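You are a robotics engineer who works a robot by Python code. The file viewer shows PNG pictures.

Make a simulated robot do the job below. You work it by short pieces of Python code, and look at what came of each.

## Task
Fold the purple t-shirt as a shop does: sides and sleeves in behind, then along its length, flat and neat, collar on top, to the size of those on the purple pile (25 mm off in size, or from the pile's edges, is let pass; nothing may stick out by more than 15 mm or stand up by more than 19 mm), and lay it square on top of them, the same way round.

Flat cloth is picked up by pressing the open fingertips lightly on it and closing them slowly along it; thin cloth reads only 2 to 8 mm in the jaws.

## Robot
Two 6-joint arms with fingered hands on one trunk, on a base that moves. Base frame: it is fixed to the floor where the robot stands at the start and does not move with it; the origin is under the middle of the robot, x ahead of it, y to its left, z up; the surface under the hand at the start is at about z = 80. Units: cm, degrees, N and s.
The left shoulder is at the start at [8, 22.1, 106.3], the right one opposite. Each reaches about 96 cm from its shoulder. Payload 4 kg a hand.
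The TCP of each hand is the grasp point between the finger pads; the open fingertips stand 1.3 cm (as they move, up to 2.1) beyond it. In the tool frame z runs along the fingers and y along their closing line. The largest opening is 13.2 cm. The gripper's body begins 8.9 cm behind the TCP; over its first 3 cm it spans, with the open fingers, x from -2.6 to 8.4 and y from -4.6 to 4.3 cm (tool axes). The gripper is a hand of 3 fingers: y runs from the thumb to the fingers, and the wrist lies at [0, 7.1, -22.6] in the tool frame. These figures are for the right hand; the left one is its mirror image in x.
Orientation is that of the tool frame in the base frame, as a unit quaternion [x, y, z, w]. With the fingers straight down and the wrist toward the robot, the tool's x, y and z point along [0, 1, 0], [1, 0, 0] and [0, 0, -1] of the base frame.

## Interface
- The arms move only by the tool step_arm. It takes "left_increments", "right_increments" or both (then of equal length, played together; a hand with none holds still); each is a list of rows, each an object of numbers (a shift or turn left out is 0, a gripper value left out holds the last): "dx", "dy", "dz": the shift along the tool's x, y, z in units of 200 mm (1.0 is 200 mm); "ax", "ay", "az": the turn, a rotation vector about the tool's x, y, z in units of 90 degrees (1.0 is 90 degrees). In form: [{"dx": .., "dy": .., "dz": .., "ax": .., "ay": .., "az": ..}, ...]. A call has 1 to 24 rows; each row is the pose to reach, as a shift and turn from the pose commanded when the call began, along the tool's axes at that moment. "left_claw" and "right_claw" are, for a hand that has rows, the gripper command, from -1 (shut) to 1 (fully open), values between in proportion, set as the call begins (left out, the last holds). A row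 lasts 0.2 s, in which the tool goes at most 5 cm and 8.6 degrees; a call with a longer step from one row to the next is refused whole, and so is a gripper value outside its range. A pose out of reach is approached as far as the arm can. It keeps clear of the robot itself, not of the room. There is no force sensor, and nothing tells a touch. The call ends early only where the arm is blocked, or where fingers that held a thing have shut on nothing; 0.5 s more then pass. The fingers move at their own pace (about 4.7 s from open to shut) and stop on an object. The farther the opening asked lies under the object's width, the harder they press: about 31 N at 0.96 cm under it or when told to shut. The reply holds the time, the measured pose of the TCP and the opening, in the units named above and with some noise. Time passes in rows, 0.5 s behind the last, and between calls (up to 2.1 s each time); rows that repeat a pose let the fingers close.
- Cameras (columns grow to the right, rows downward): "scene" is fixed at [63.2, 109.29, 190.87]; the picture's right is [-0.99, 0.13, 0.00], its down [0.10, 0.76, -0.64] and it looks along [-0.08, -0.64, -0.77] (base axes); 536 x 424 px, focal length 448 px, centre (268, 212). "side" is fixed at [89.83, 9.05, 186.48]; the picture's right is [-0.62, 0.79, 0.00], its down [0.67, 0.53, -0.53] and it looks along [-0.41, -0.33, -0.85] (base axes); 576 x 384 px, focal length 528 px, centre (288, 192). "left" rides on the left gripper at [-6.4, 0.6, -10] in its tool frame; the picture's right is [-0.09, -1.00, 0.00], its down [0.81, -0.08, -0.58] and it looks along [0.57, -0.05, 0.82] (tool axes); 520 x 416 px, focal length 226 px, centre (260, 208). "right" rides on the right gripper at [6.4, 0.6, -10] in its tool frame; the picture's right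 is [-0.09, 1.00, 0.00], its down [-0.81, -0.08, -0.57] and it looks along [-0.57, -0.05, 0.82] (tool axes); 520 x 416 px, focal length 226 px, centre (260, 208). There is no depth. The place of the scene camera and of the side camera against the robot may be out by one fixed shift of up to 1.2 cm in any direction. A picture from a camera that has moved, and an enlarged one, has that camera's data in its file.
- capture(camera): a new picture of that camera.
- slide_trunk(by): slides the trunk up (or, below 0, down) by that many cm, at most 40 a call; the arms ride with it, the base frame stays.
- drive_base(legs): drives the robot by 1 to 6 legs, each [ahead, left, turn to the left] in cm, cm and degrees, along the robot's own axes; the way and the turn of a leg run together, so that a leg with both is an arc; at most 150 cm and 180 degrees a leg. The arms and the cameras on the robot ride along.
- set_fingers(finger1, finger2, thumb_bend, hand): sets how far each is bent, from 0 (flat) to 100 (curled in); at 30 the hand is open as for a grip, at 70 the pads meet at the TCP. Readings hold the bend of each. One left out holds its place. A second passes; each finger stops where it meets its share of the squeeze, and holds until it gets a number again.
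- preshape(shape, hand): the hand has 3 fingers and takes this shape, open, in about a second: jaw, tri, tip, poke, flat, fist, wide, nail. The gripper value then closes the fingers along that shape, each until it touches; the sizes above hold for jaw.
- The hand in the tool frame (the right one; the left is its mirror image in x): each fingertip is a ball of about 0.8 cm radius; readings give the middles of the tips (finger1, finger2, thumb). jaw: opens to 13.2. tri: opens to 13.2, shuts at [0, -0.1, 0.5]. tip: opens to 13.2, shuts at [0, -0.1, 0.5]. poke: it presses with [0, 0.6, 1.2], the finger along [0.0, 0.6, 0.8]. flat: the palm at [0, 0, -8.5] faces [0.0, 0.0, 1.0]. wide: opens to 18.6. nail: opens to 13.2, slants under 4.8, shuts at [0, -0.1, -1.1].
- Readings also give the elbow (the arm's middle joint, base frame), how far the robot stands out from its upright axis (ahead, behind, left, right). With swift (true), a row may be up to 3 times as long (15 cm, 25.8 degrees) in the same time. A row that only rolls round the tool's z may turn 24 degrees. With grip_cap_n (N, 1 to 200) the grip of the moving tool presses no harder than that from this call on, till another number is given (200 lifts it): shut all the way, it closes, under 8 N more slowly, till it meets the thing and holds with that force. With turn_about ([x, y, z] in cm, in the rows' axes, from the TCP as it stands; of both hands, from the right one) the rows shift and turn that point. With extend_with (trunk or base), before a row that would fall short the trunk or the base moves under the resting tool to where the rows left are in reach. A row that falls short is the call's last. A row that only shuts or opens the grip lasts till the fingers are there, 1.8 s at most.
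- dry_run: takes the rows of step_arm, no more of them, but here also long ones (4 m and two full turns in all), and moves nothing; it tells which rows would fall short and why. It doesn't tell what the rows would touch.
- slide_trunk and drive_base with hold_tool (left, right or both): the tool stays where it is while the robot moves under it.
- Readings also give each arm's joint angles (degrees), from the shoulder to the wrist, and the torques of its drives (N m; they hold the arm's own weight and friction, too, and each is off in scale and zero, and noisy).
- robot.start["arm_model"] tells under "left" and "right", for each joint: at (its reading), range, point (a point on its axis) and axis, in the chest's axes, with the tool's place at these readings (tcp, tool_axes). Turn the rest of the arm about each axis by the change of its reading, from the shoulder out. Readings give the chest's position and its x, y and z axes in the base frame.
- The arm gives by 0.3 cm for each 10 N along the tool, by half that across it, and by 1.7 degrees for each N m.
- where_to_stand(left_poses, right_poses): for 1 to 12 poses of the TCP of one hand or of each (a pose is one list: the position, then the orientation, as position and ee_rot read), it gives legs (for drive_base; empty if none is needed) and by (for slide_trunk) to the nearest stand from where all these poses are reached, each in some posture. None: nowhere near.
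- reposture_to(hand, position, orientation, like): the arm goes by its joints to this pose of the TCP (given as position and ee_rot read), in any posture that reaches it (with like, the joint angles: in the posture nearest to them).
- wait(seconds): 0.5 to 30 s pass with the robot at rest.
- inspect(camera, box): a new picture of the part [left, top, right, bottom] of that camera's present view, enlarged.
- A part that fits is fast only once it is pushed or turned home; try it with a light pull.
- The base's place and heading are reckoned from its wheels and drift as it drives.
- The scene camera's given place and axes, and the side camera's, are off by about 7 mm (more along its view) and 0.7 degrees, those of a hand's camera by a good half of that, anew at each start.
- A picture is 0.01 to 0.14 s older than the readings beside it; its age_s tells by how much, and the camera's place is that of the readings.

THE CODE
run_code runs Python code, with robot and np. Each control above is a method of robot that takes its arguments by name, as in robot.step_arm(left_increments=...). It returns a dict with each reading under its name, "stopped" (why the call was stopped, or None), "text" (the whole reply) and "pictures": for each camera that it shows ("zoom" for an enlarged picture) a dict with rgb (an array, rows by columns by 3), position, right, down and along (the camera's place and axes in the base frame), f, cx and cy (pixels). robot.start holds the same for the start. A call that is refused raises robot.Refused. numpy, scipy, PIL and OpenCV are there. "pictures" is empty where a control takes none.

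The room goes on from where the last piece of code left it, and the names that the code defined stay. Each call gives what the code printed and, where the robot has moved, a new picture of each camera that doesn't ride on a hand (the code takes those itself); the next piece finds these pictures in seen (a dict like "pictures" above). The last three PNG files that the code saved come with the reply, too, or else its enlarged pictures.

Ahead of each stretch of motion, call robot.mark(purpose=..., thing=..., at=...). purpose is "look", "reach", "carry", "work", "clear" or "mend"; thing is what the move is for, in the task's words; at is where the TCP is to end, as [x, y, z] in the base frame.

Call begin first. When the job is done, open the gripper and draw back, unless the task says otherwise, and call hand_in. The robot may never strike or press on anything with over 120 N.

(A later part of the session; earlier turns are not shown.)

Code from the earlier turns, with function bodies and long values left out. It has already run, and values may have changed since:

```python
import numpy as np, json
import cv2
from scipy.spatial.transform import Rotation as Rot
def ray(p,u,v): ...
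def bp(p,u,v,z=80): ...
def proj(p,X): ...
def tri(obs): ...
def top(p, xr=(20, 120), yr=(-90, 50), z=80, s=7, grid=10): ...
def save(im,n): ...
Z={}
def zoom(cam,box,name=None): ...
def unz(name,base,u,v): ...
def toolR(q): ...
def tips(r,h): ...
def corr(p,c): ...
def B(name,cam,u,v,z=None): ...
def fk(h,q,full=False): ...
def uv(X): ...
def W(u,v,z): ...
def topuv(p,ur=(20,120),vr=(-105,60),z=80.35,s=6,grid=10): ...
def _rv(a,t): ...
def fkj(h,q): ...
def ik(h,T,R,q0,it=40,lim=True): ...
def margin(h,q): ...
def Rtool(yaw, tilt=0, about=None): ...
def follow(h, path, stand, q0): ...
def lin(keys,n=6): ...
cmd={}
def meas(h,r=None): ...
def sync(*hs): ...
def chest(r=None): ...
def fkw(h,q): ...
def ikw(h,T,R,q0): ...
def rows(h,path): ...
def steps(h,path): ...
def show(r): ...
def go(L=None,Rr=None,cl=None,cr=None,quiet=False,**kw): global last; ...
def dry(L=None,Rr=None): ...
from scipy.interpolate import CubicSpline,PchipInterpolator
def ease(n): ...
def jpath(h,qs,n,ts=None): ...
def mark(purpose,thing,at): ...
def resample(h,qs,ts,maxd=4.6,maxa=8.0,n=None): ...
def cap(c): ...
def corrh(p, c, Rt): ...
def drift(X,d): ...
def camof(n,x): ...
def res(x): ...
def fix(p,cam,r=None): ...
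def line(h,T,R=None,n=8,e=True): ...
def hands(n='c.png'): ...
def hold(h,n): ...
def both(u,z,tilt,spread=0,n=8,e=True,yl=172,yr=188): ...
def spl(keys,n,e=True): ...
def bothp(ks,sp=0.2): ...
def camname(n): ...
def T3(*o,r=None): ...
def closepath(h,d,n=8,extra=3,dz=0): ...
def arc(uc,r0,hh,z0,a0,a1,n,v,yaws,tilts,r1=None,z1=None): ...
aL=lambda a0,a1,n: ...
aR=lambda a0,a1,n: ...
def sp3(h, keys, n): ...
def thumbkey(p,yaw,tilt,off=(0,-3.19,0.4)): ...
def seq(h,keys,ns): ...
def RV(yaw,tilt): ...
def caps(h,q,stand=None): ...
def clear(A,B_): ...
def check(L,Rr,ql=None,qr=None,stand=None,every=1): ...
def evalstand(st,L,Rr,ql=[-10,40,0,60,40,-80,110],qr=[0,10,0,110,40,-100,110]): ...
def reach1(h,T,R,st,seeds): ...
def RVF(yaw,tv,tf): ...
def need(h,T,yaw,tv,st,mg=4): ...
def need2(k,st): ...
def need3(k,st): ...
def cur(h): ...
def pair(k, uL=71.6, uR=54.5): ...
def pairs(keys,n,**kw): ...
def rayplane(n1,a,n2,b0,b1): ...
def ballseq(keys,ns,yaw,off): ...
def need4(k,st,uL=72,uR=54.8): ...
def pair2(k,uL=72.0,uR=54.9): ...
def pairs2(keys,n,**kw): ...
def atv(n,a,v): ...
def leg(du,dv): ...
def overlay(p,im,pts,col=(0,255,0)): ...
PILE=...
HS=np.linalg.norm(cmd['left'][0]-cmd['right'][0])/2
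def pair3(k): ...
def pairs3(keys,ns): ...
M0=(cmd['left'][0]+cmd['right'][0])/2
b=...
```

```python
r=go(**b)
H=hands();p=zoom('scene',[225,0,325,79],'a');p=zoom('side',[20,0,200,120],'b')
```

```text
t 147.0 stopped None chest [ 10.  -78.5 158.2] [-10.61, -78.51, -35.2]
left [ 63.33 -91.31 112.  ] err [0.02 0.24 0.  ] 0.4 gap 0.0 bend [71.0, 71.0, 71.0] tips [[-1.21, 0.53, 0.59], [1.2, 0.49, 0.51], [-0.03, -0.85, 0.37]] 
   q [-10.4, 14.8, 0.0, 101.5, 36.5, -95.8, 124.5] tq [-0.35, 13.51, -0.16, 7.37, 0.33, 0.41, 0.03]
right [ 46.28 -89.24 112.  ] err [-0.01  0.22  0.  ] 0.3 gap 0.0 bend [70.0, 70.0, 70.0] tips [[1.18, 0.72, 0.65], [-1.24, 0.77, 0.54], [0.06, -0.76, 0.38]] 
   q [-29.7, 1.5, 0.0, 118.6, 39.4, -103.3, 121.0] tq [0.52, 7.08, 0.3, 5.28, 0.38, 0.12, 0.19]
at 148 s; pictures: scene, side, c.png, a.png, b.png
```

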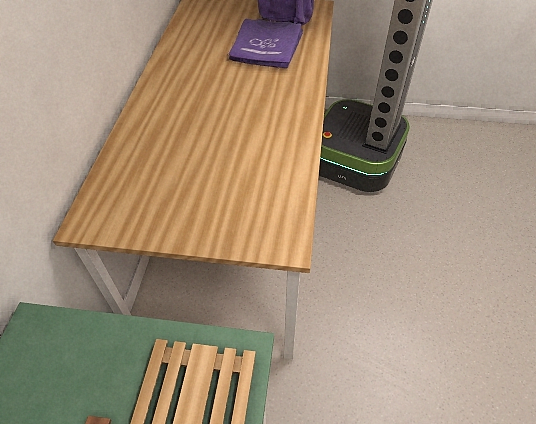

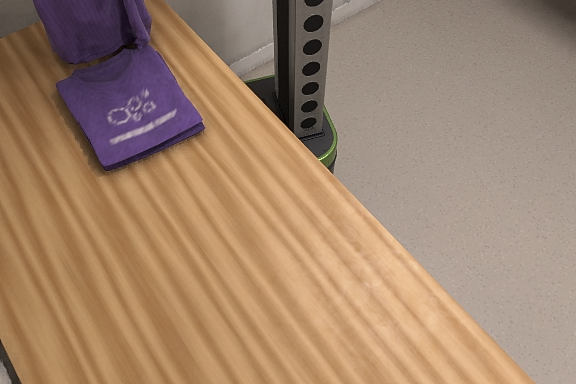

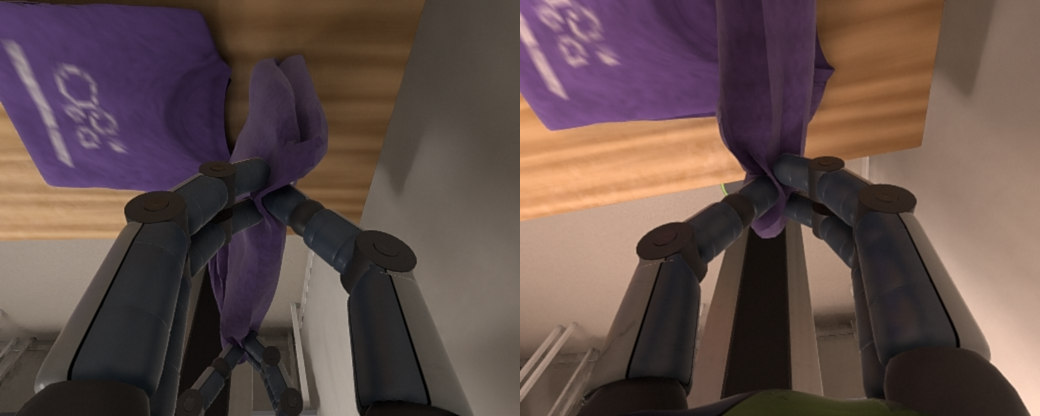

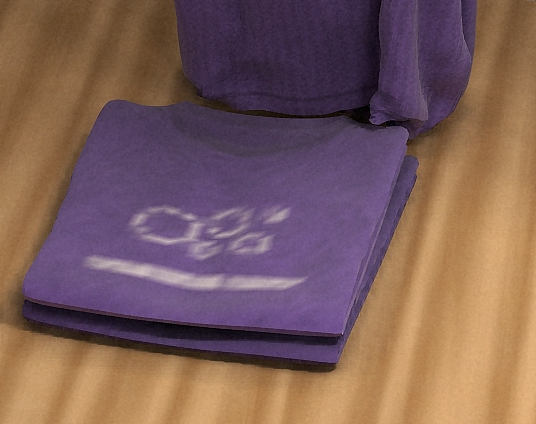

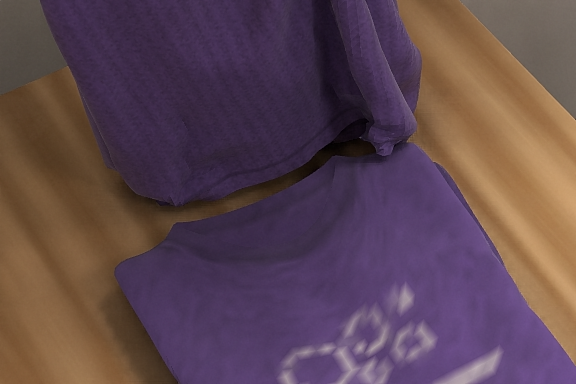

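```python
last=robot.drive_base(legs=[leg(7.0,8.0)]);sync();show(last)
H=hands();p=zoom('scene',[225,0,325,79],'a');p=zoom('side',[20,0,200,120],'b')
```

```text
t 149.8 stopped None chest [ 16.7 -70.9 158.2] [-1.77, -72.45, -35.3]
left [ 70.07 -83.68 112.03] err [0. 0. 0.] 0.0 gap 0.0 bend [71.0, 71.0, 71.0] tips [[-1.21, 0.53, 0.59], [1.2, 0.49, 0.51], [-0.03, -0.85, 0.37]] 
   q [-10.6, 14.8, 0.0, 101.5, 36.3, -95.8, 124.7] tq [1.51, 14.78, -0.09, 6.01, 0.37, 0.47, 0.0]
right [ 53.08 -81.54 112.04] err [0. 0. 0.] 0.0 gap 0.0 bend [70.0, 70.0, 70.0] tips [[1.18, 0.72, 0.65], [-1.24, 0.77, 0.54], [0.0, -0.74, 0.42]] 
   q [-29.7, 1.4, 0.0, 118.7, 39.4, -103.3, 121.1] tq [0.76, 8.14, 0.15, 5.52, 0.36, 0.33, 0.1]
at 151 s; pictures: scene, side, c.png, a.png, b.png
```

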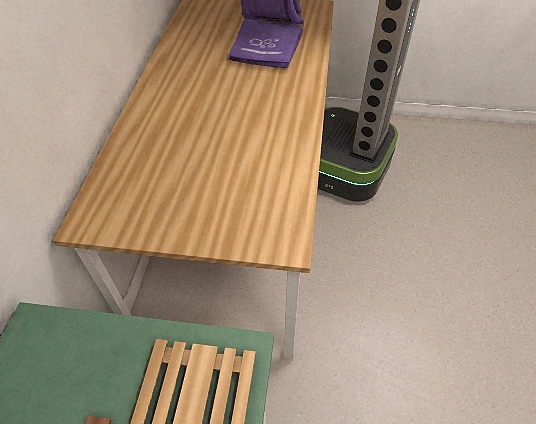

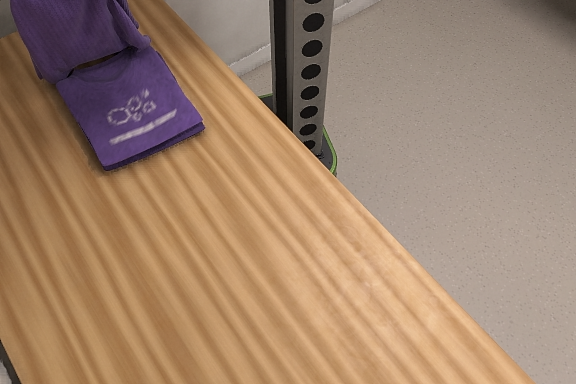

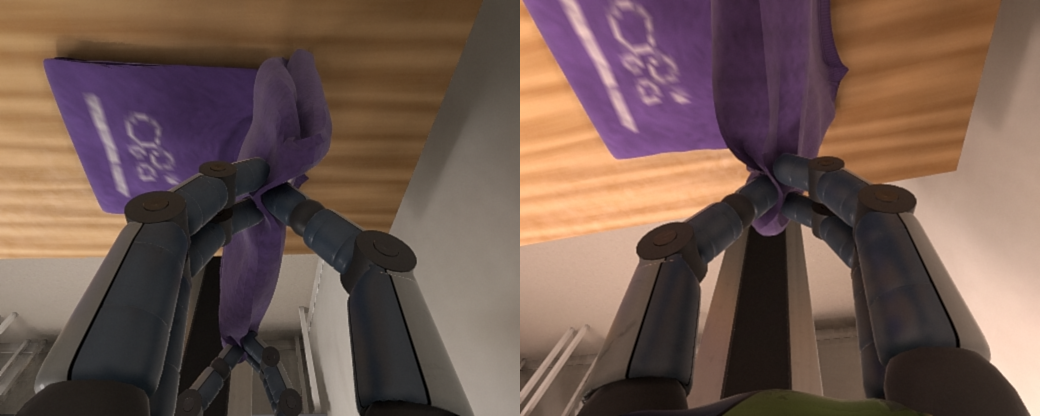

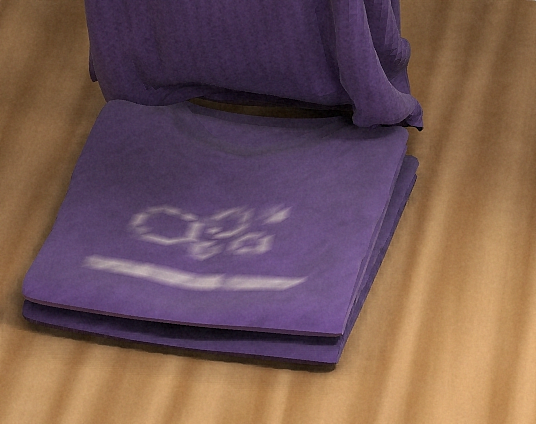

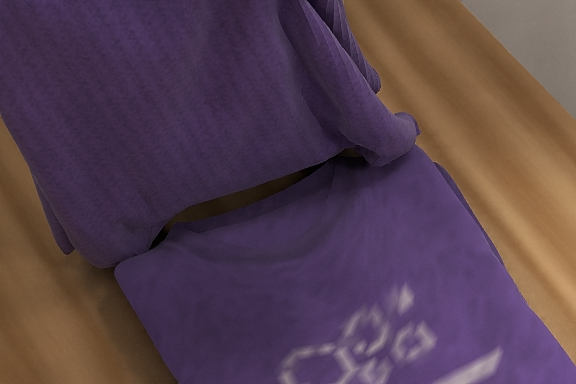

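```python
M0=(cmd['left'][0]+cmd['right'][0])/2;print(M0)
b=pairs3([tuple(M0)+(-7.1,0,0,0),(61.0,-76,109.6,-8,2,0,0),(61.0,-68,103.3,-8.5,5,0,0)],[7,8])
check(b['L'],b['Rr'],every=4);r=dry(**b)
if 'every row is in reach' in r['text']:
    r=go(**b)
    H=hands();p=zoom('scene',[215,0,325,87],'a');p=zoom('side',[10,0,220,150],'b')
```

```text
[ 61.57319536 -82.60930055 112.035     ]
[ 70.  -82.8 111.9] [ -9.  14. 102.  37. -96. 124.] 0.0 [ -31.    2.  118.   39. -102.  122.] 0.0 clr 3.9 elb [ 43. -59. 123.] [ 21. -93. 121.]
[ 69.6 -79.1 110.5] [ -5.  10. 104.  40. -97. 119.] 0.0 [-37.   2. 116.  36. -97. 125.] 0.0 clr 3.9 elb [ 41. -57. 122.] [ 21. -93. 121.]
[ 69.5 -75.3 108.5] [  0.   7. 105.  42. -98. 113.] 0.0 [-43.   2. 111.  34. -90. 128.] 0.0 clr 3.7 elb [ 40. -56. 121.] [ 21. -92. 121.]
[ 69.5 -71.3 105.3] [  7.   4. 103.  45. -98. 106.] 0.0 [-48.   4. 104.  32. -83. 129.] 0.0 clr 3.3 elb [ 38. -54. 121.] [ 22. -91. 121.]
[ 69.5 -69.3 103.3] [ 10.   3. 100.  46. -98. 101.] 0.0 [-51.   5. 100.  31. -78. 130.] 0.0 clr 3.2 elb [ 37. -54. 121.] [ 22. -91. 121.]
every row is in reach
left fingertips at the last pose, as now bent (base frame): [[51.1, -84.6, 102.6], [48.9, -83.6, 102.7], [49.5, -85.4, 102.9]]
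right fingertips at the last pose, as now bent (base frame): [[34.9, -78.9, 102.6], [32.7, -78.0, 102.6], [34.4, -77.1, 102.8]]
t 154.5 stopped None chest [ 16.9 -70.5 158.2] [-1.77, -72.45, -35.3]
left [ 69.62 -69.02 103.23] err [ 0.14  0.25 -0.07] 0.3 gap 0.0 bend [71.0, 71.0, 71.0] tips [[-1.21, 0.53, 0.59], [1.2, 0.49, 0.51], [-0.03, -0.85, 0.37]] 
   q [9.9, 2.3, 0.0, 101.2, 45.5, -97.7, 101.3] tq [0.41, 9.98, 0.17, 6.77, 0.69, 0.16, 0.0]
right [ 52.73 -66.51 103.15] err [ 0.21  0.23 -0.15] 0.3 gap 0.0 bend [70.0, 70.0, 70.0] tips [[1.18, 0.72, 0.65], [-1.24, 0.77, 0.54], [0.0, -0.74, 0.42]] 
   q [-51.0, 4.3, 0.0, 100.0, 30.7, -78.3, 129.3] tq [0.67, 9.14, -0.15, 5.87, 0.49, 0.33, 0.09]
at 155 s; pictures: scene, side, c.png, a.png, b.png
```

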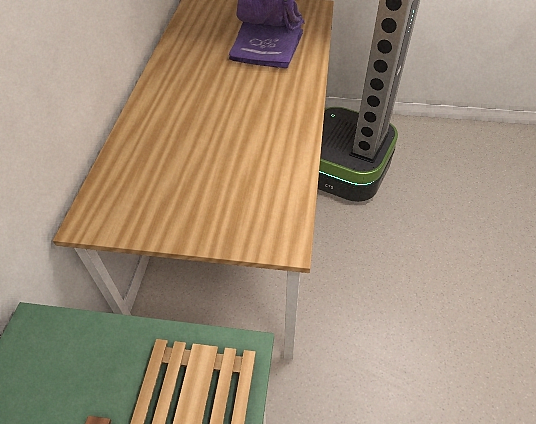

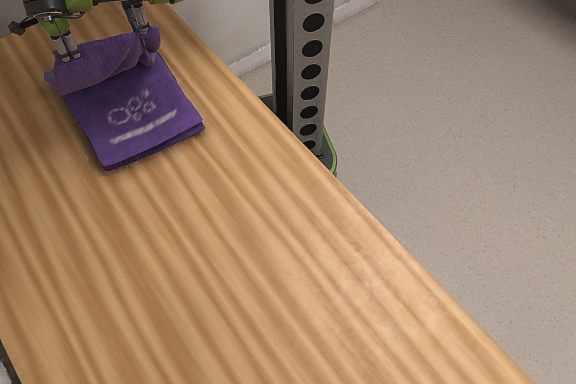

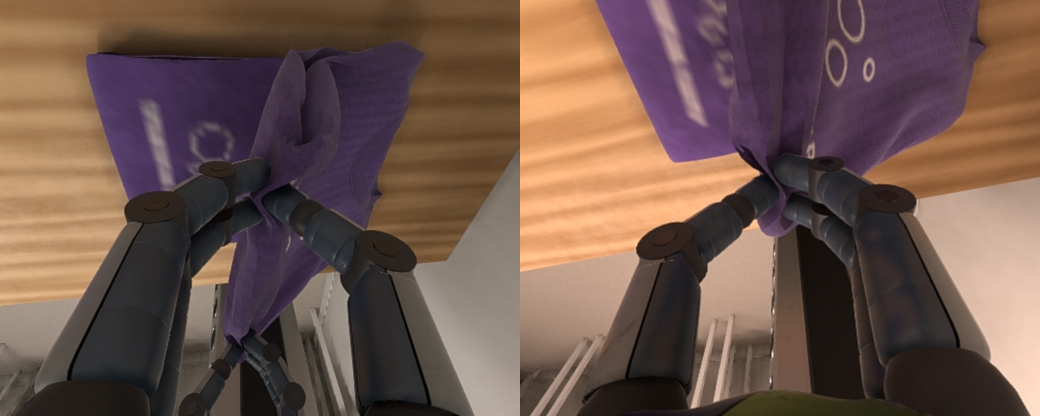

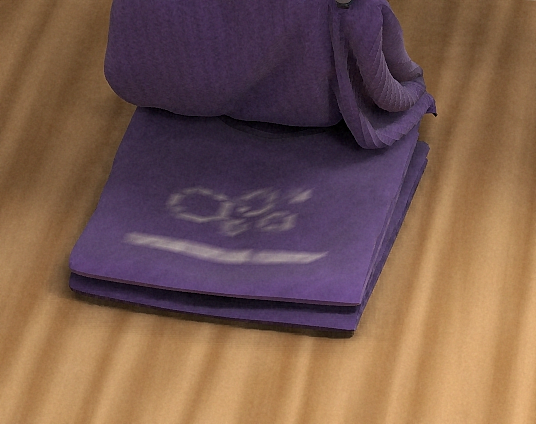

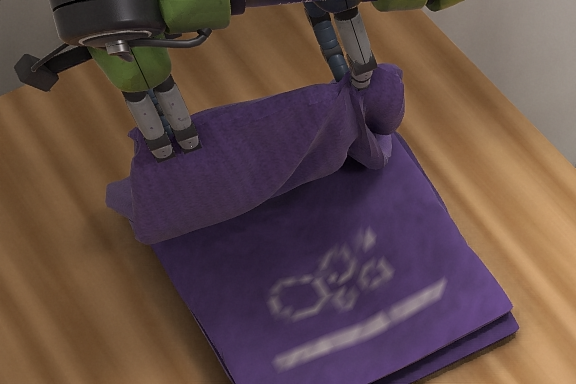

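```python
def pilebox(im,ur,vr,s_,dz=(0,0)):
    pts=np.array([[(vr[1]-a[1]-dz[1])*s_,(ur[1]-a[0]-dz[0])*s_] for a in PILE]).round().astype(np.int32)
    im=im.copy();cv2.polylines(im,[pts],True,(0,255,0),1);return im
def tv_(p,z,ur=(40,84),vr=(-100,-44),s_=9): return pilebox(topuv(p,ur=ur,vr=vr,z=z,s=s_,grid=5),ur,vr,s_)
save(np.hstack([tv_(fix(H['left'],'left'),83),tv_(fix(H['right'],'right'),83)]),'a.png')
p=zoom('left',[260,20,460,280],'b');p=zoom('right',[270,0,500,200],'c')
```

```text
at 155 s; pictures: a.png, b.png, c.png
```

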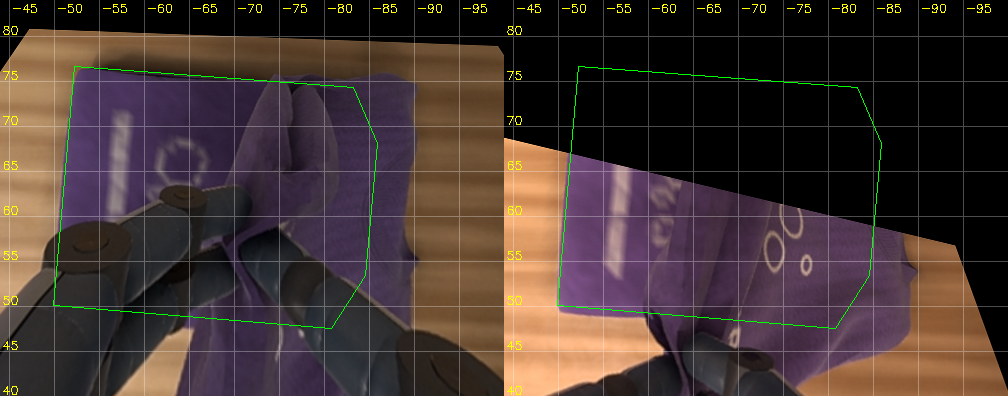

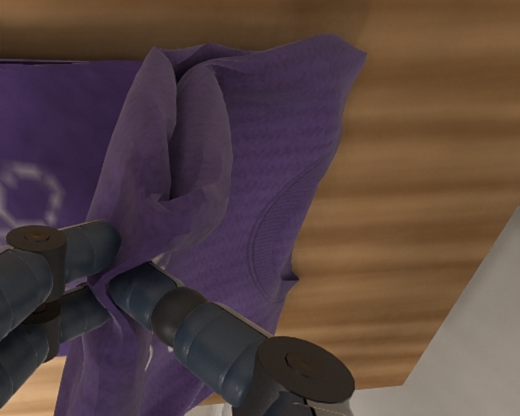

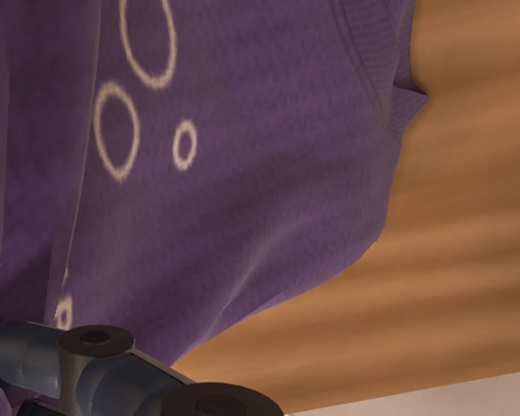

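```python
b=pairs3([(61.0,-68,103.3,-8.5,5,0,0),(61.0,-61,100.3,-8.5,8,0,0),(61.6,-55.3,94,-8,12,0,0),(62.3,-52,89,-7.5,15,0,3)],[6,7,7])
check(b['L'],b['Rr'],every=4);r=dry(**b)
if 'every row is in reach' in r['text']:
    r=go(**b)
    H=hands();p=zoom('scene',[215,0,325,87],'a');p=zoom('side',[30,20,240,180],'b')
```

```text
[ 69.5 -68.  102.9] [ 12.   2. 101.  46. -99. 100.] 0.0 [-52.   5.  99.  30. -77. 130.] 0.0 clr 2.9 elb [ 37. -54. 121.] [ 22. -90. 121.]
[ 69.5 -63.3 100.9] [  20.    1.   98.   48. -101.   92.] 0.0 [-57.   9.  90.  29. -71. 133.] 0.0 clr 1.8 elb [ 37. -53. 121.] [ 24. -88. 122.]
[ 69.7 -59.5  97.8] [  26.    2.   91.   49. -103.   83.] 0.0 [-61.  13.  80.  28. -64. 133.] 0.0 clr 1.5 elb [ 37. -52. 121.] [ 25. -86. 122.]
[ 70.1 -56.5  94. ] [  32.    4.   81.   50. -102.   74.] 0.0 [-63.  17.  67.  30. -55. 130.] 0.0 clr 0.8 elb [ 39. -51. 121.] [ 27. -84. 124.]
[ 70.5 -54.3  91. ] [  35.    8.   71.   49. -101.   67.] 0.0 [-65.  22.  55.  31. -48. 127.] 0.0 clr 0.8 elb [ 40. -50. 122.] [ 29. -82. 125.]
[ 70.8 -53.1  89. ] [  37.   10.   64.   49. -100.   63.] 0.0 [-66.  25.  47.  32. -41. 123.] 0.0 clr 1.2 elb [ 42. -50. 122.] [ 30. -80. 126.]
every row is in reach
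left fingertips at the last pose, as now bent (base frame): [[56.4, -69.4, 88.2], [54.2, -68.4, 88.3], [54.8, -70.1, 88.7]]
right fingertips at the last pose, as now bent (base frame): [[40.2, -63.9, 88.3], [38.0, -63.1, 88.2], [39.7, -62.2, 88.5]]
t 159.3 stopped None chest [ 17.  -70.4 158.2] [-1.77, -72.45, -35.3]
left [ 70.91 -52.92  88.85] err [ 0.11  0.2  -0.15] 0.1 gap 0.0 bend [71.0, 71.0, 71.0] tips [[-1.21, 0.53, 0.59], [1.2, 0.49, 0.51], [-0.03, -0.85, 0.37]] 
   q [37.5, 10.1, 0.0, 64.1, 49.1, -99.7, 62.6] tq [0.38, 11.95, 0.08, 5.5, 0.47, -0.18, 0.09]
right [ 54.01 -50.7   88.89] err [ 0.22  0.18 -0.11] 0.3 gap 0.0 bend [70.0, 70.0, 70.0] tips [[1.18, 0.72, 0.65], [-1.24, 0.77, 0.54], [0.0, -0.74, 0.42]] 
   q [-66.5, 25.4, 0.0, 46.2, 32.1, -41.2, 123.5] tq [-0.03, 14.88, 0.01, 4.92, 0.23, 0.48, 0.21]
at 160 s; pictures: scene, side, c.png, a.png, b.png
```

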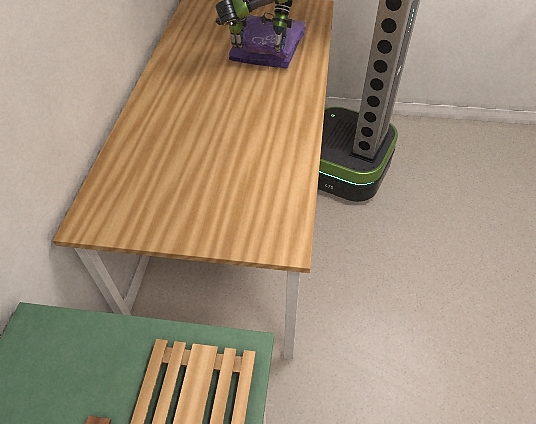

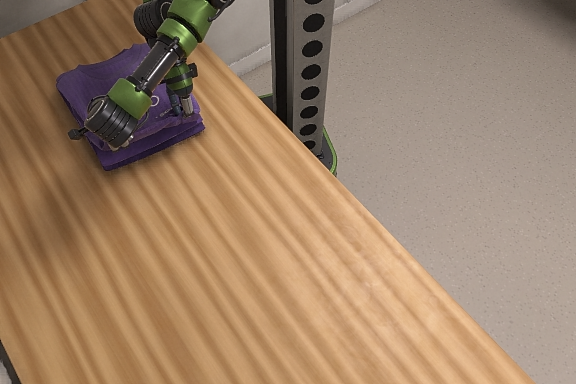

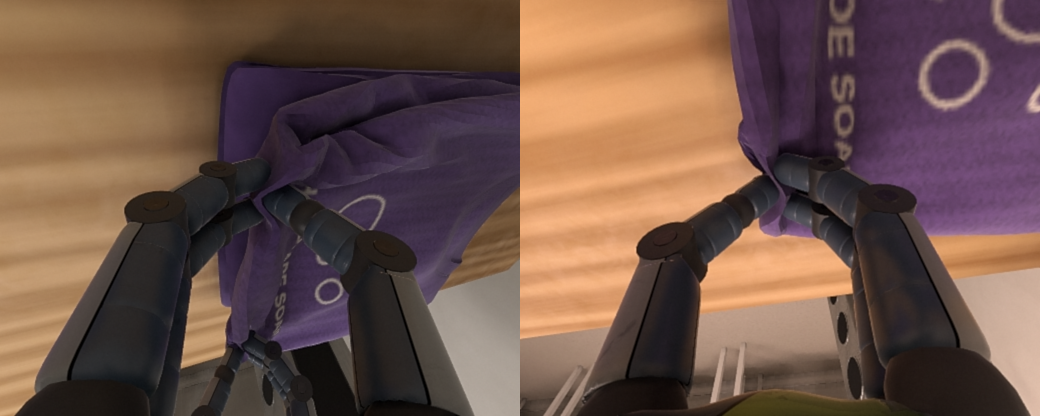

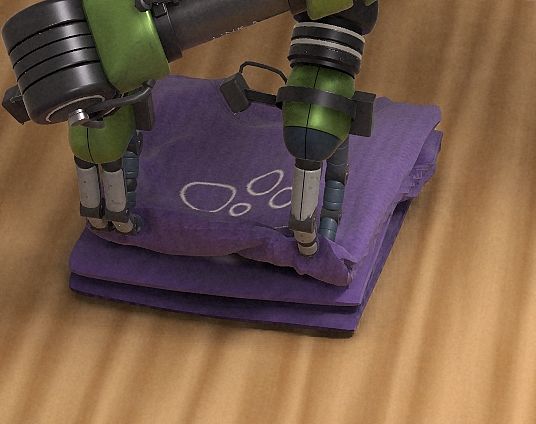

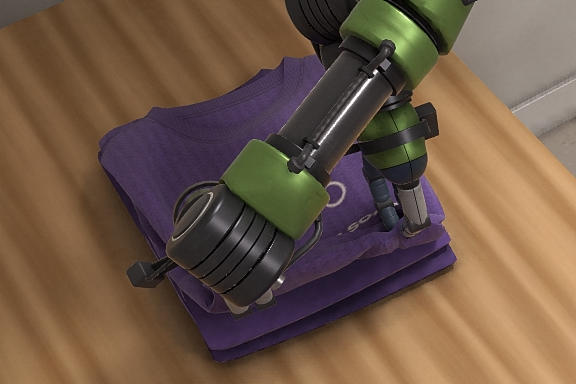

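```python
p=zoom('scene',[232,8,316,74],'sc_o');p=zoom('side',[45,32,165,112],'sd_o')
save(np.vstack([np.hstack([tv_(fix(Z['sc_o'],'scene'),85),tv_(fix(Z['b'],'side'),85)]),np.hstack([tv_(fix(H['left'],'left'),85),tv_(fix(H['right'],'right'),85)])]),'c.png')
```

```text
at 162 s; pictures: sc_o.png, sd_o.png, c.png
```

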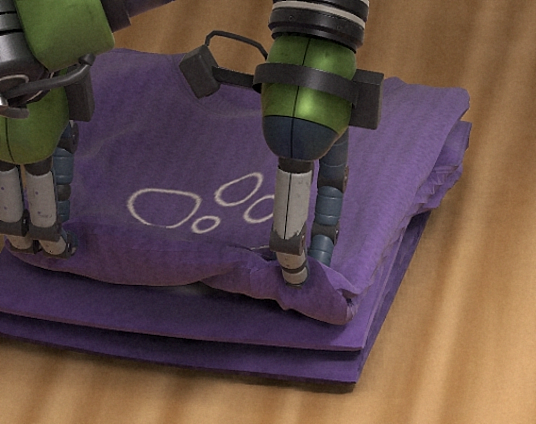

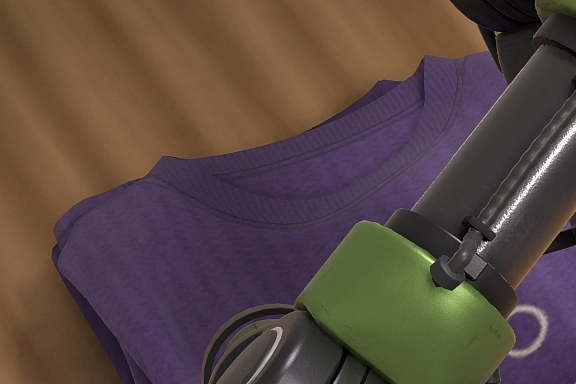

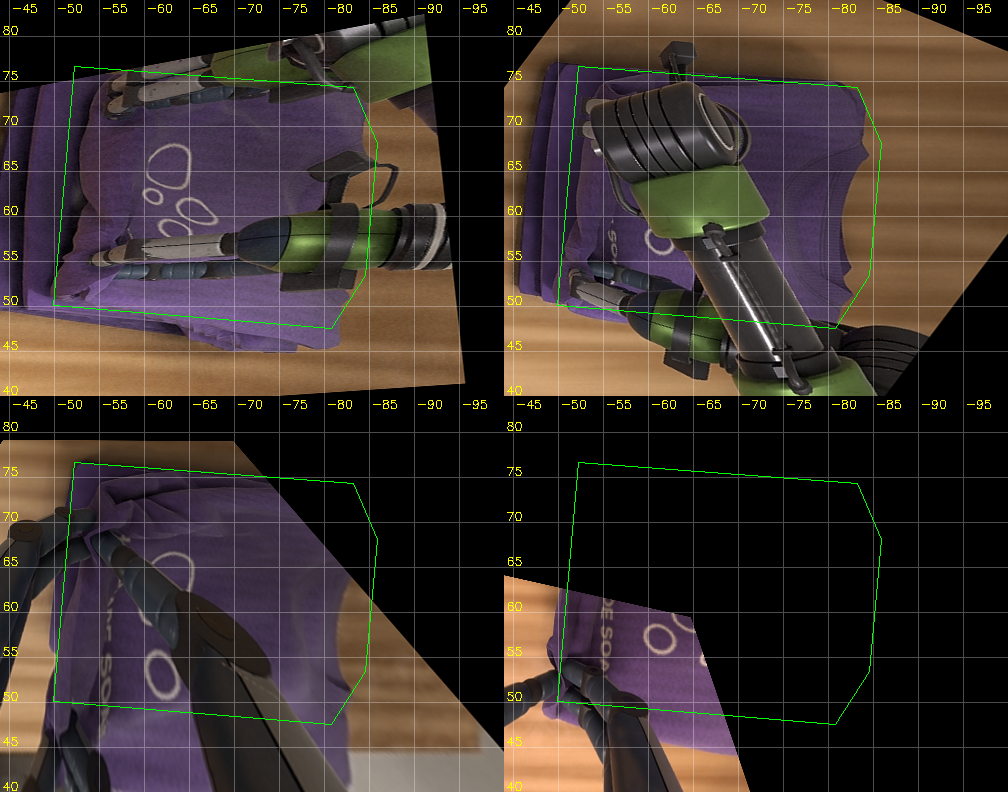

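```python
p=zoom('scene',[275,12,325,62],'sc_s');p=zoom('left',[250,40,520,256],'l_s2');p=zoom('left',[300,230,520,380],'l_s3')
```

```text
at 162 s; pictures: sc_s.png, l_s2.png, l_s3.png
```

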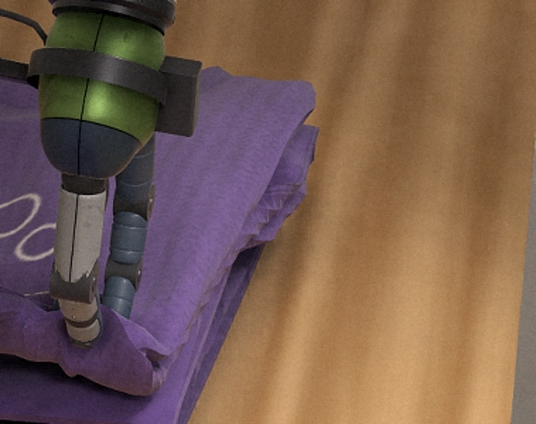

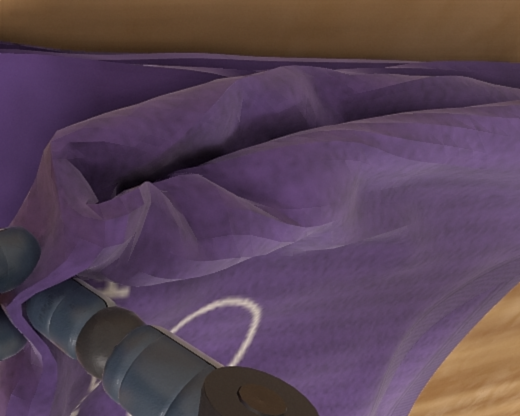

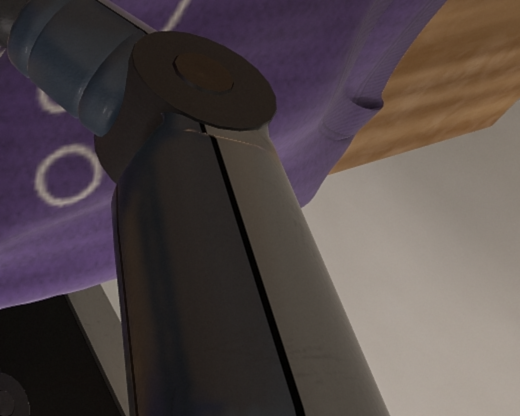

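```python
mark('mend','folded purple t-shirt, square it on the pile',(55.3,-51.3,88))
b=pairs3([(62.3,-52,89,-7.5,15,0,3),(61.6,-57.5,96,-7.5,11,0,0),(60.8,-65.5,103.5,-7.3,6,0,0),(60.5,-72.5,108.6,-7,2,0,0),(61.8,-73.8,109.3,-6.5,1,0,0)],[6,6,6,5])
r=dry(**b)
if 'every row is in reach' in r['text']:
    r=go(**b)
    H=hands();p=zoom('scene',[215,0,325,87],'a')
    save(np.hstack([tv_(fix(H['left'],'left'),85),tv_(fix(H['right'],'right'),85)]),'b.png')
```

```text
every row is in reach
left fingertips at the last pose, as now bent (base frame): [[50.6, -90.0, 108.6], [48.3, -89.1, 108.7], [48.9, -90.9, 108.8]]
right fingertips at the last pose, as now bent (base frame): [[34.1, -84.9, 108.6], [31.9, -84.1, 108.6], [33.5, -83.2, 108.8]]
t 167.4 stopped None chest [ 17.  -70.6 158.2] [-1.77, -72.45, -35.3]
left [ 70.46 -74.54 109.2 ] err [ 0.14  0.23 -0.1 ] 0.5 gap 0.0 bend [71.0, 71.0, 71.0] tips [[-1.21, 0.53, 0.59], [1.2, 0.49, 0.51], [-0.03, -0.85, 0.37]] 
   q [0.6, 7.9, 0.0, 105.7, 40.5, -99.4, 115.3] tq [0.13, 12.41, -0.15, 6.68, 0.49, 0.42, 0.0]
right [ 53.45 -72.61 109.23] err [ 0.17  0.21 -0.07] 0.3 gap 0.0 bend [70.0, 70.0, 70.0] tips [[1.18, 0.72, 0.65], [-1.24, 0.77, 0.54], [0.0, -0.74, 0.42]] 
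   q [-42.6, 3.7, 0.0, 111.2, 34.2, -92.5, 126.8] tq [-0.03, 8.69, -0.29, 5.47, 0.38, 0.46, 0.11]
at 167 s; pictures: scene, side, c.png, a.png, b.png
```

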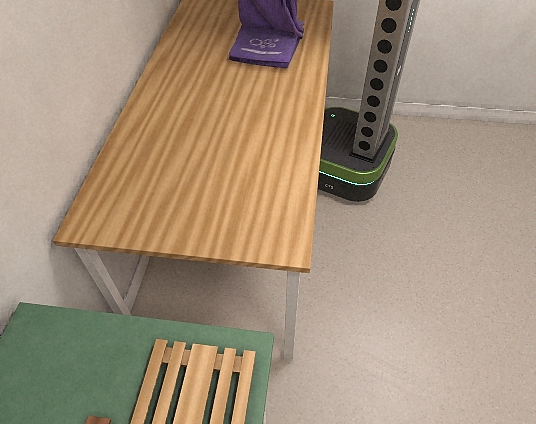

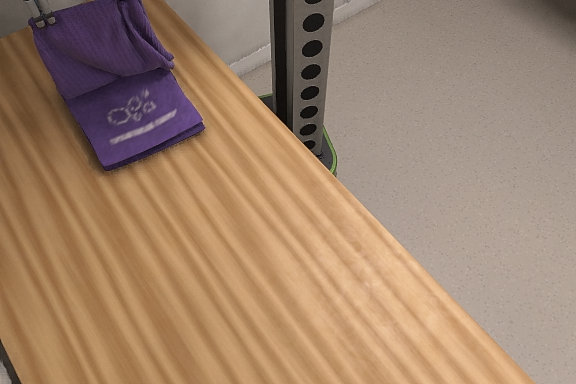

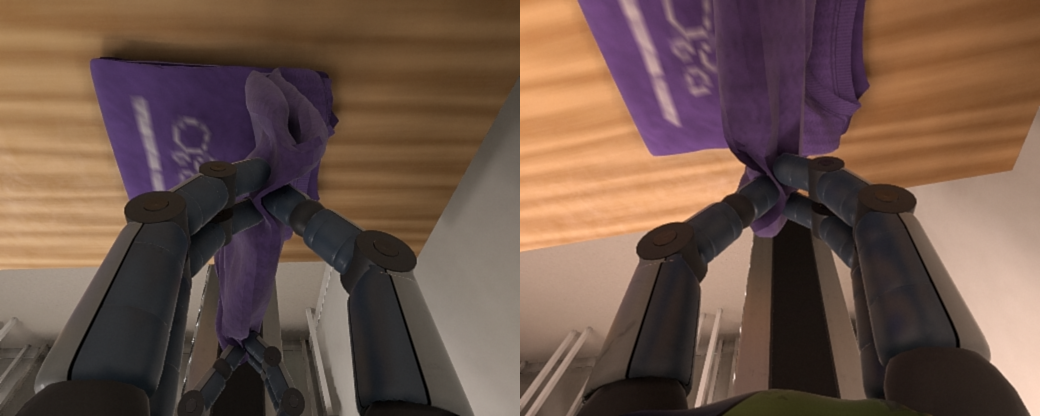

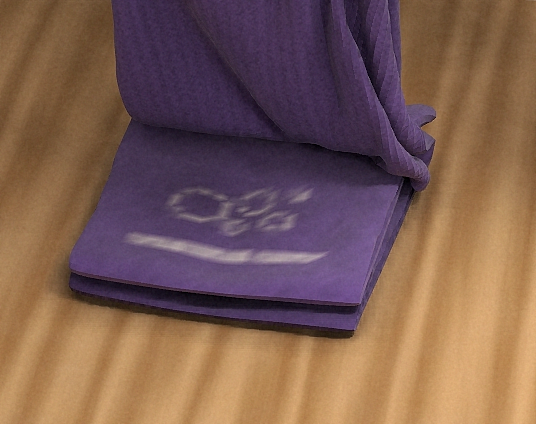

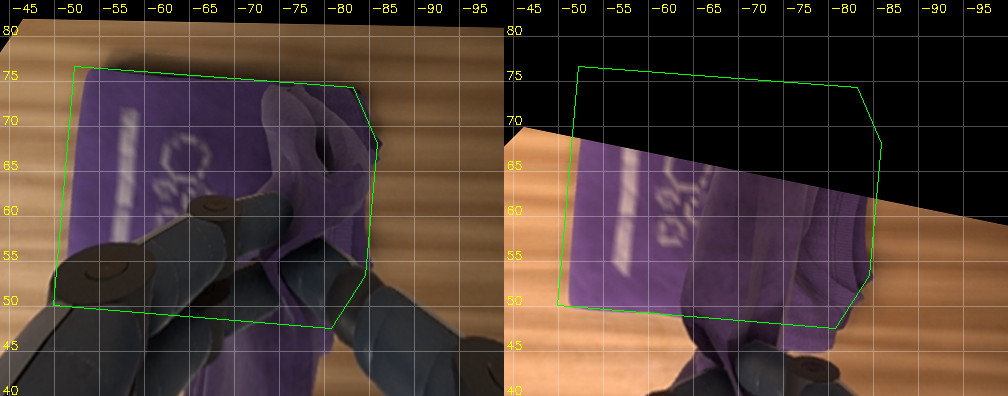

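```python
b=pairs3([(61.8,-73.8,109.3,-6.5,1,0,0),(62.6,-77.5,112.8,-6,0,0,0),(65.2,-78.3,113.2,-5,0,0,0)],[6,6])
r=dry(**b)
if 'every row is in reach' in r['text']:
    r=go(**b)
    H=hands();p=zoom('scene',[215,0,325,87],'a')
    save(np.hstack([tv_(fix(H['left'],'left'),84.5),tv_(fix(H['right'],'right'),84.5)]),'b.png')
```

```text
every row is in reach
left fingertips at the last pose, as now bent (base frame): [[52.8, -95.0, 112.5], [50.5, -94.2, 112.6], [51.2, -95.9, 112.7]]
right fingertips at the last pose, as now bent (base frame): [[36.2, -90.3, 112.5], [33.9, -89.6, 112.5], [35.6, -88.6, 112.7]]
t 170.4 stopped None chest [ 17.1 -70.6 158.2] [-1.77, -72.45, -35.3]
left [ 73.94 -78.85 113.07] err [ 0.19  0.2  -0.13] 0.3 gap 0.0 bend [71.0, 71.0, 71.0] tips [[-1.21, 0.53, 0.59], [1.2, 0.49, 0.51], [0.04, -0.92, 0.33]] 
   q [-3.6, 16.5, 0.0, 101.1, 38.0, -99.5, 122.0] tq [0.09, 14.13, 0.3, 6.95, 0.36, 0.48, 0.01]
right [ 56.89 -77.41 113.13] err [ 0.24  0.15 -0.07] 0.3 gap 0.0 bend [70.0, 70.0, 70.0] tips [[1.18, 0.72, 0.65], [-1.24, 0.77, 0.54], [0.0, -0.74, 0.42]] 
   q [-34.4, 8.8, 0.0, 111.8, 38.4, -102.4, 123.4] tq [-0.46, 10.48, 0.39, 5.17, 0.28, 0.25, 0.23]
at 171 s; pictures: scene, side, c.png, a.png, b.png
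```

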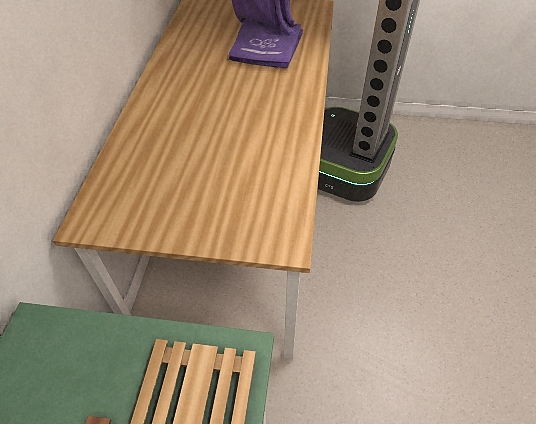

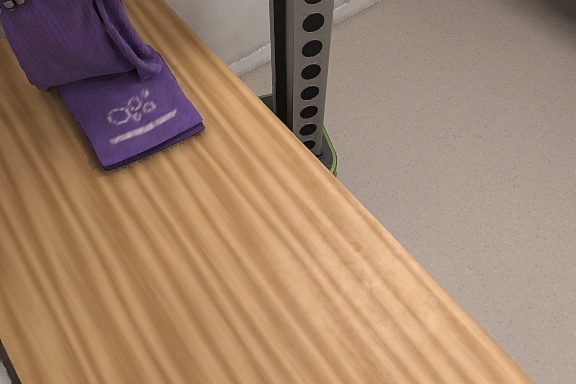

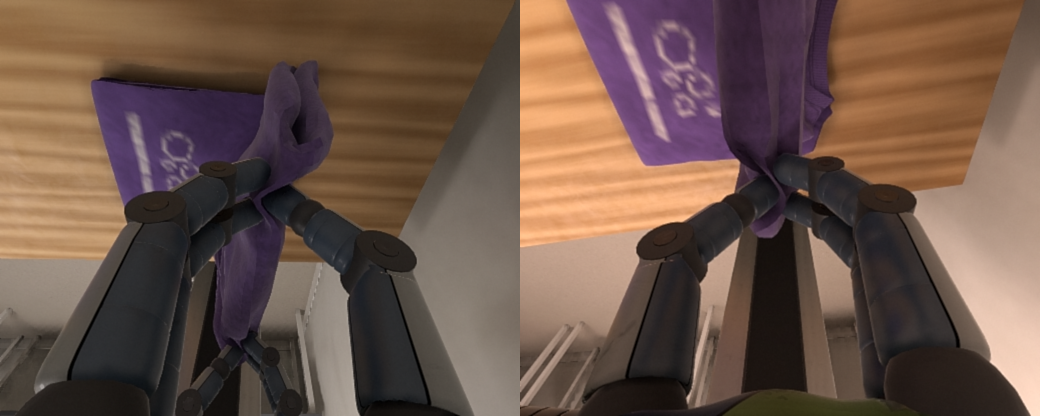

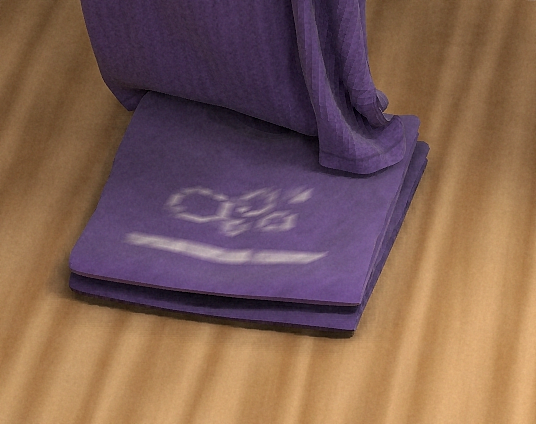

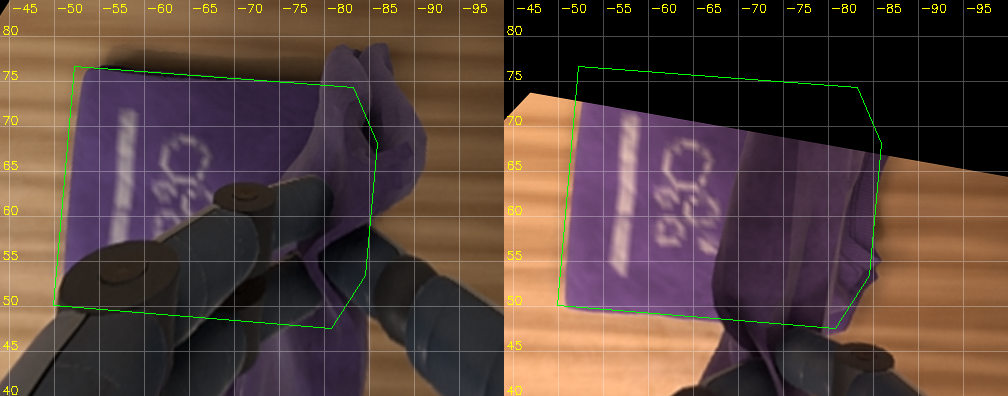

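```python
b=pairs3([(65.2,-78.3,113.2,-5,0,0,0),(64.6,-81,119.6,-5,0,0,9)],[7])
r=dry(**b)
if 'every row is in reach' in r['text']:
    r=go(**b,quiet=True)
    last=robot.drive_base(legs=[leg(-7.0,-8.0)]);sync();show(last)
    M0=(cmd['left'][0]+cmd['right'][0])/2;print(M0)
    b=pairs3([tuple(M0)+(-5,0,0,9),(56.6,-94.5,119,-5,0,0,12),(56,-97.2,116.6,-5,0,0,10),(56,-96,115.3,-5,0,0,7),(56.6,-90.2,112.0,-5,0,0,0)],[6,5,3,9])
    r=dry(**b)
    if 'every row is in reach' in r['text']:
        r=go(**b)
        H=hands();p=zoom('scene',[225,0,325,79],'a');p=zoom('side',[20,0,200,120],'b')
```

```text
every row is in reach
left fingertips at the last pose, as now bent (base frame): [[51.5, -97.4, 118.9], [49.3, -96.6, 119.0], [49.9, -98.3, 119.2]]
right fingertips at the last pose, as now bent (base frame): [[35.1, -92.8, 119.1], [32.8, -92.1, 118.8], [34.4, -91.1, 119.1]]
t 175.2 stopped None chest [ 10.2 -78.5 158.2] [-10.42, -78.41, -35.0]
left [ 66.47 -89.59 119.41] err [0. 0. 0.] 0.0 gap 0.0 bend [71.0, 71.0, 71.0] tips [[-1.21, 0.53, 0.59], [1.2, 0.49, 0.51], [0.04, -0.92, 0.33]] 
   q [-6.8, 21.7, 0.0, 105.1, 37.9, -105.0, 130.0] tq [0.25, 14.83, -0.57, 6.25, 0.52, 0.42, 0.04]
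right [ 49.39 -88.11 119.5 ] err [0. 0. 0.] 0.0 gap 0.0 bend [70.0, 70.0, 70.0] tips [[1.18, 0.72, 0.65], [-1.24, 0.77, 0.54], [0.0, -0.74, 0.42]] 
   q [-32.2, 7.3, 0.0, 125.5, 37.4, -107.1, 122.9] tq [-0.22, 7.69, 0.39, 4.94, 0.19, 0.25, 0.15]
[ 57.92716024 -88.84874186 119.455     ]
every row is in reach
left fingertips at the last pose, as now bent (base frame): [[41.1, -104.5, 111.5], [38.8, -103.7, 111.6], [39.5, -105.4, 111.8]]
right fingertips at the last pose, as now bent (base frame): [[24.5, -99.8, 111.4], [22.2, -99.1, 111.4], [23.9, -98.1, 111.6]]
t 180.5 stopped None chest [ 10.  -78.7 158.2] [-10.42, -78.4, -35.0]
left [ 64.97 -91.03 112.05] err [-0.18 -0.09  0.05] 0.2 gap 0.0 bend [71.0, 71.0, 71.0] tips [[-1.21, 0.53, 0.59], [1.2, 0.49, 0.51], [0.04, -0.92, 0.33]] 
   q [-9.0, 16.2, 0.0, 99.7, 35.9, -95.1, 124.9] tq [0.49, 14.47, 0.03, 7.07, 0.54, 0.31, -0.04]
right [ 47.91 -89.53 112.  ] err [-0.15 -0.08  0.  ] 0.3 gap 0.0 bend [70.0, 70.0, 70.0] tips [[1.18, 0.72, 0.65], [-1.24, 0.77, 0.54], [0.0, -0.74, 0.42]] 
   q [-29.3, 4.2, 0.0, 115.5, 39.9, -104.3, 119.1] tq [0.29, 8.95, -0.07, 5.65, 0.38, 0.31, 0.09]
at 182 s; pictures: scene, side, c.png, a.png, b.png
```

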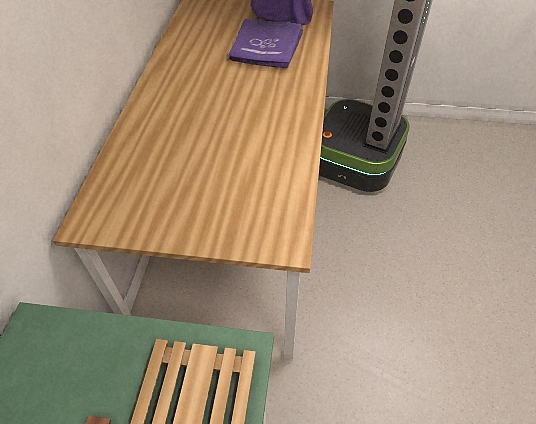

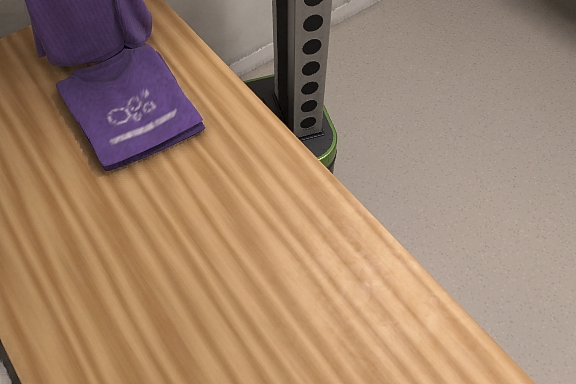

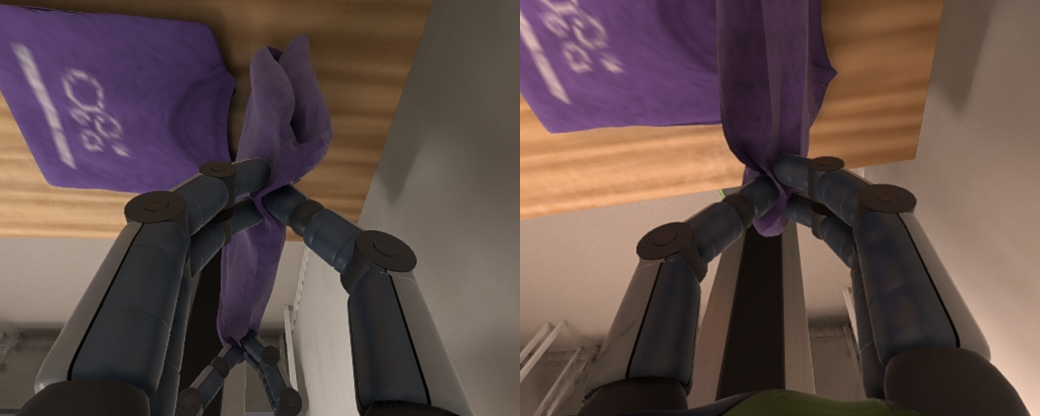

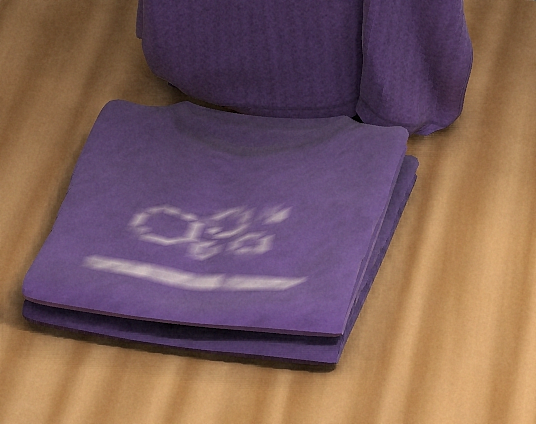

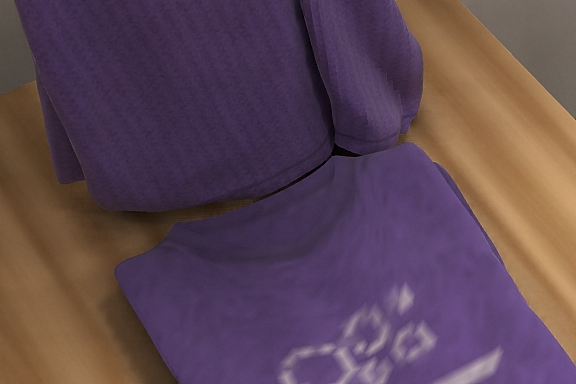

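```python
p=zoom('scene',[280,0,325,34],'a');p=zoom('side',[105,0,165,58],'b');p=zoom('left',[190,150,320,370],'c')
```

```text
at 182 s; pictures: a.png, b.png, c.png
```

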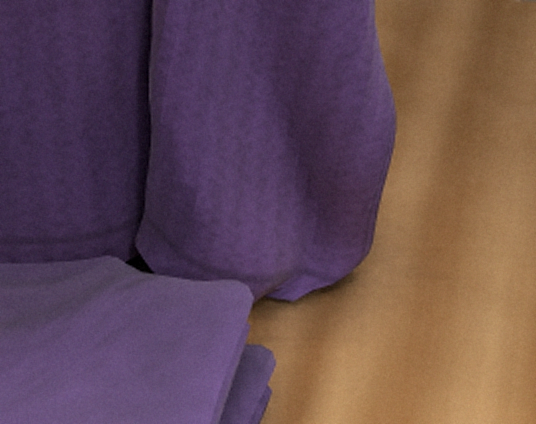

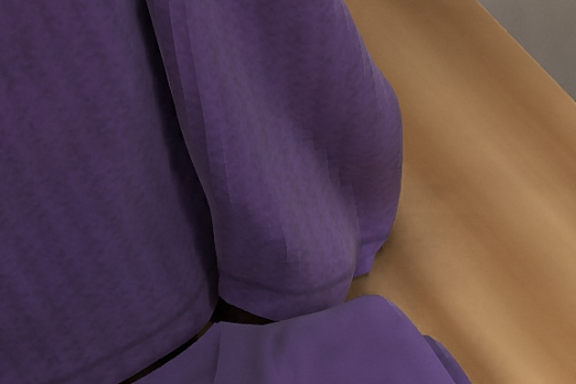

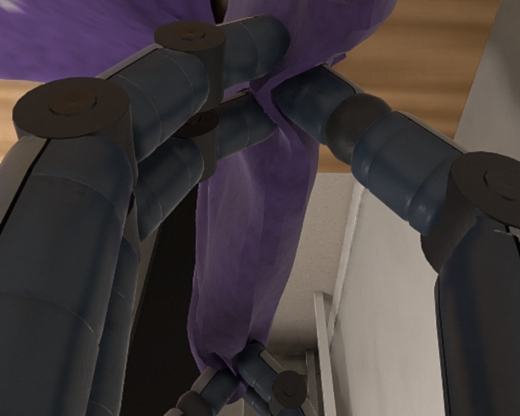

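```python
last=robot.drive_base(legs=[leg(6.8,8.0)]);sync();show(last)
H=hands();p=zoom('scene',[225,0,325,79],'a');p=zoom('side',[20,0,200,120],'b')
```

```text
t 184.1 stopped None chest [ 16.6 -70.8 158.2] [-2.08, -72.44, -35.2]
left [ 71.68 -83.04 112.11] err [0. 0. 0.] 0.0 gap 0.0 bend [71.0, 71.0, 71.0] tips [[-1.21, 0.53, 0.59], [1.2, 0.49, 0.51], [0.04, -0.92, 0.33]] 
   q [-9.1, 16.2, 0.0, 99.8, 35.8, -95.2, 124.8] tq [0.01, 15.09, 0.16, 6.43, 0.32, 0.41, 0.01]
right [ 54.59 -81.55 112.07] err [0. 0. 0.] 0.0 gap 0.0 bend [70.0, 70.0, 70.0] tips [[1.18, 0.72, 0.65], [-1.24, 0.77, 0.54], [0.0, -0.74, 0.42]] 
   q [-29.2, 4.1, 0.0, 115.6, 40.0, -104.3, 119.1] tq [0.68, 8.48, 0.32, 4.97, 0.44, 0.33, 0.06]
at 185 s; pictures: scene, side, c.png, a.png, b.png
```

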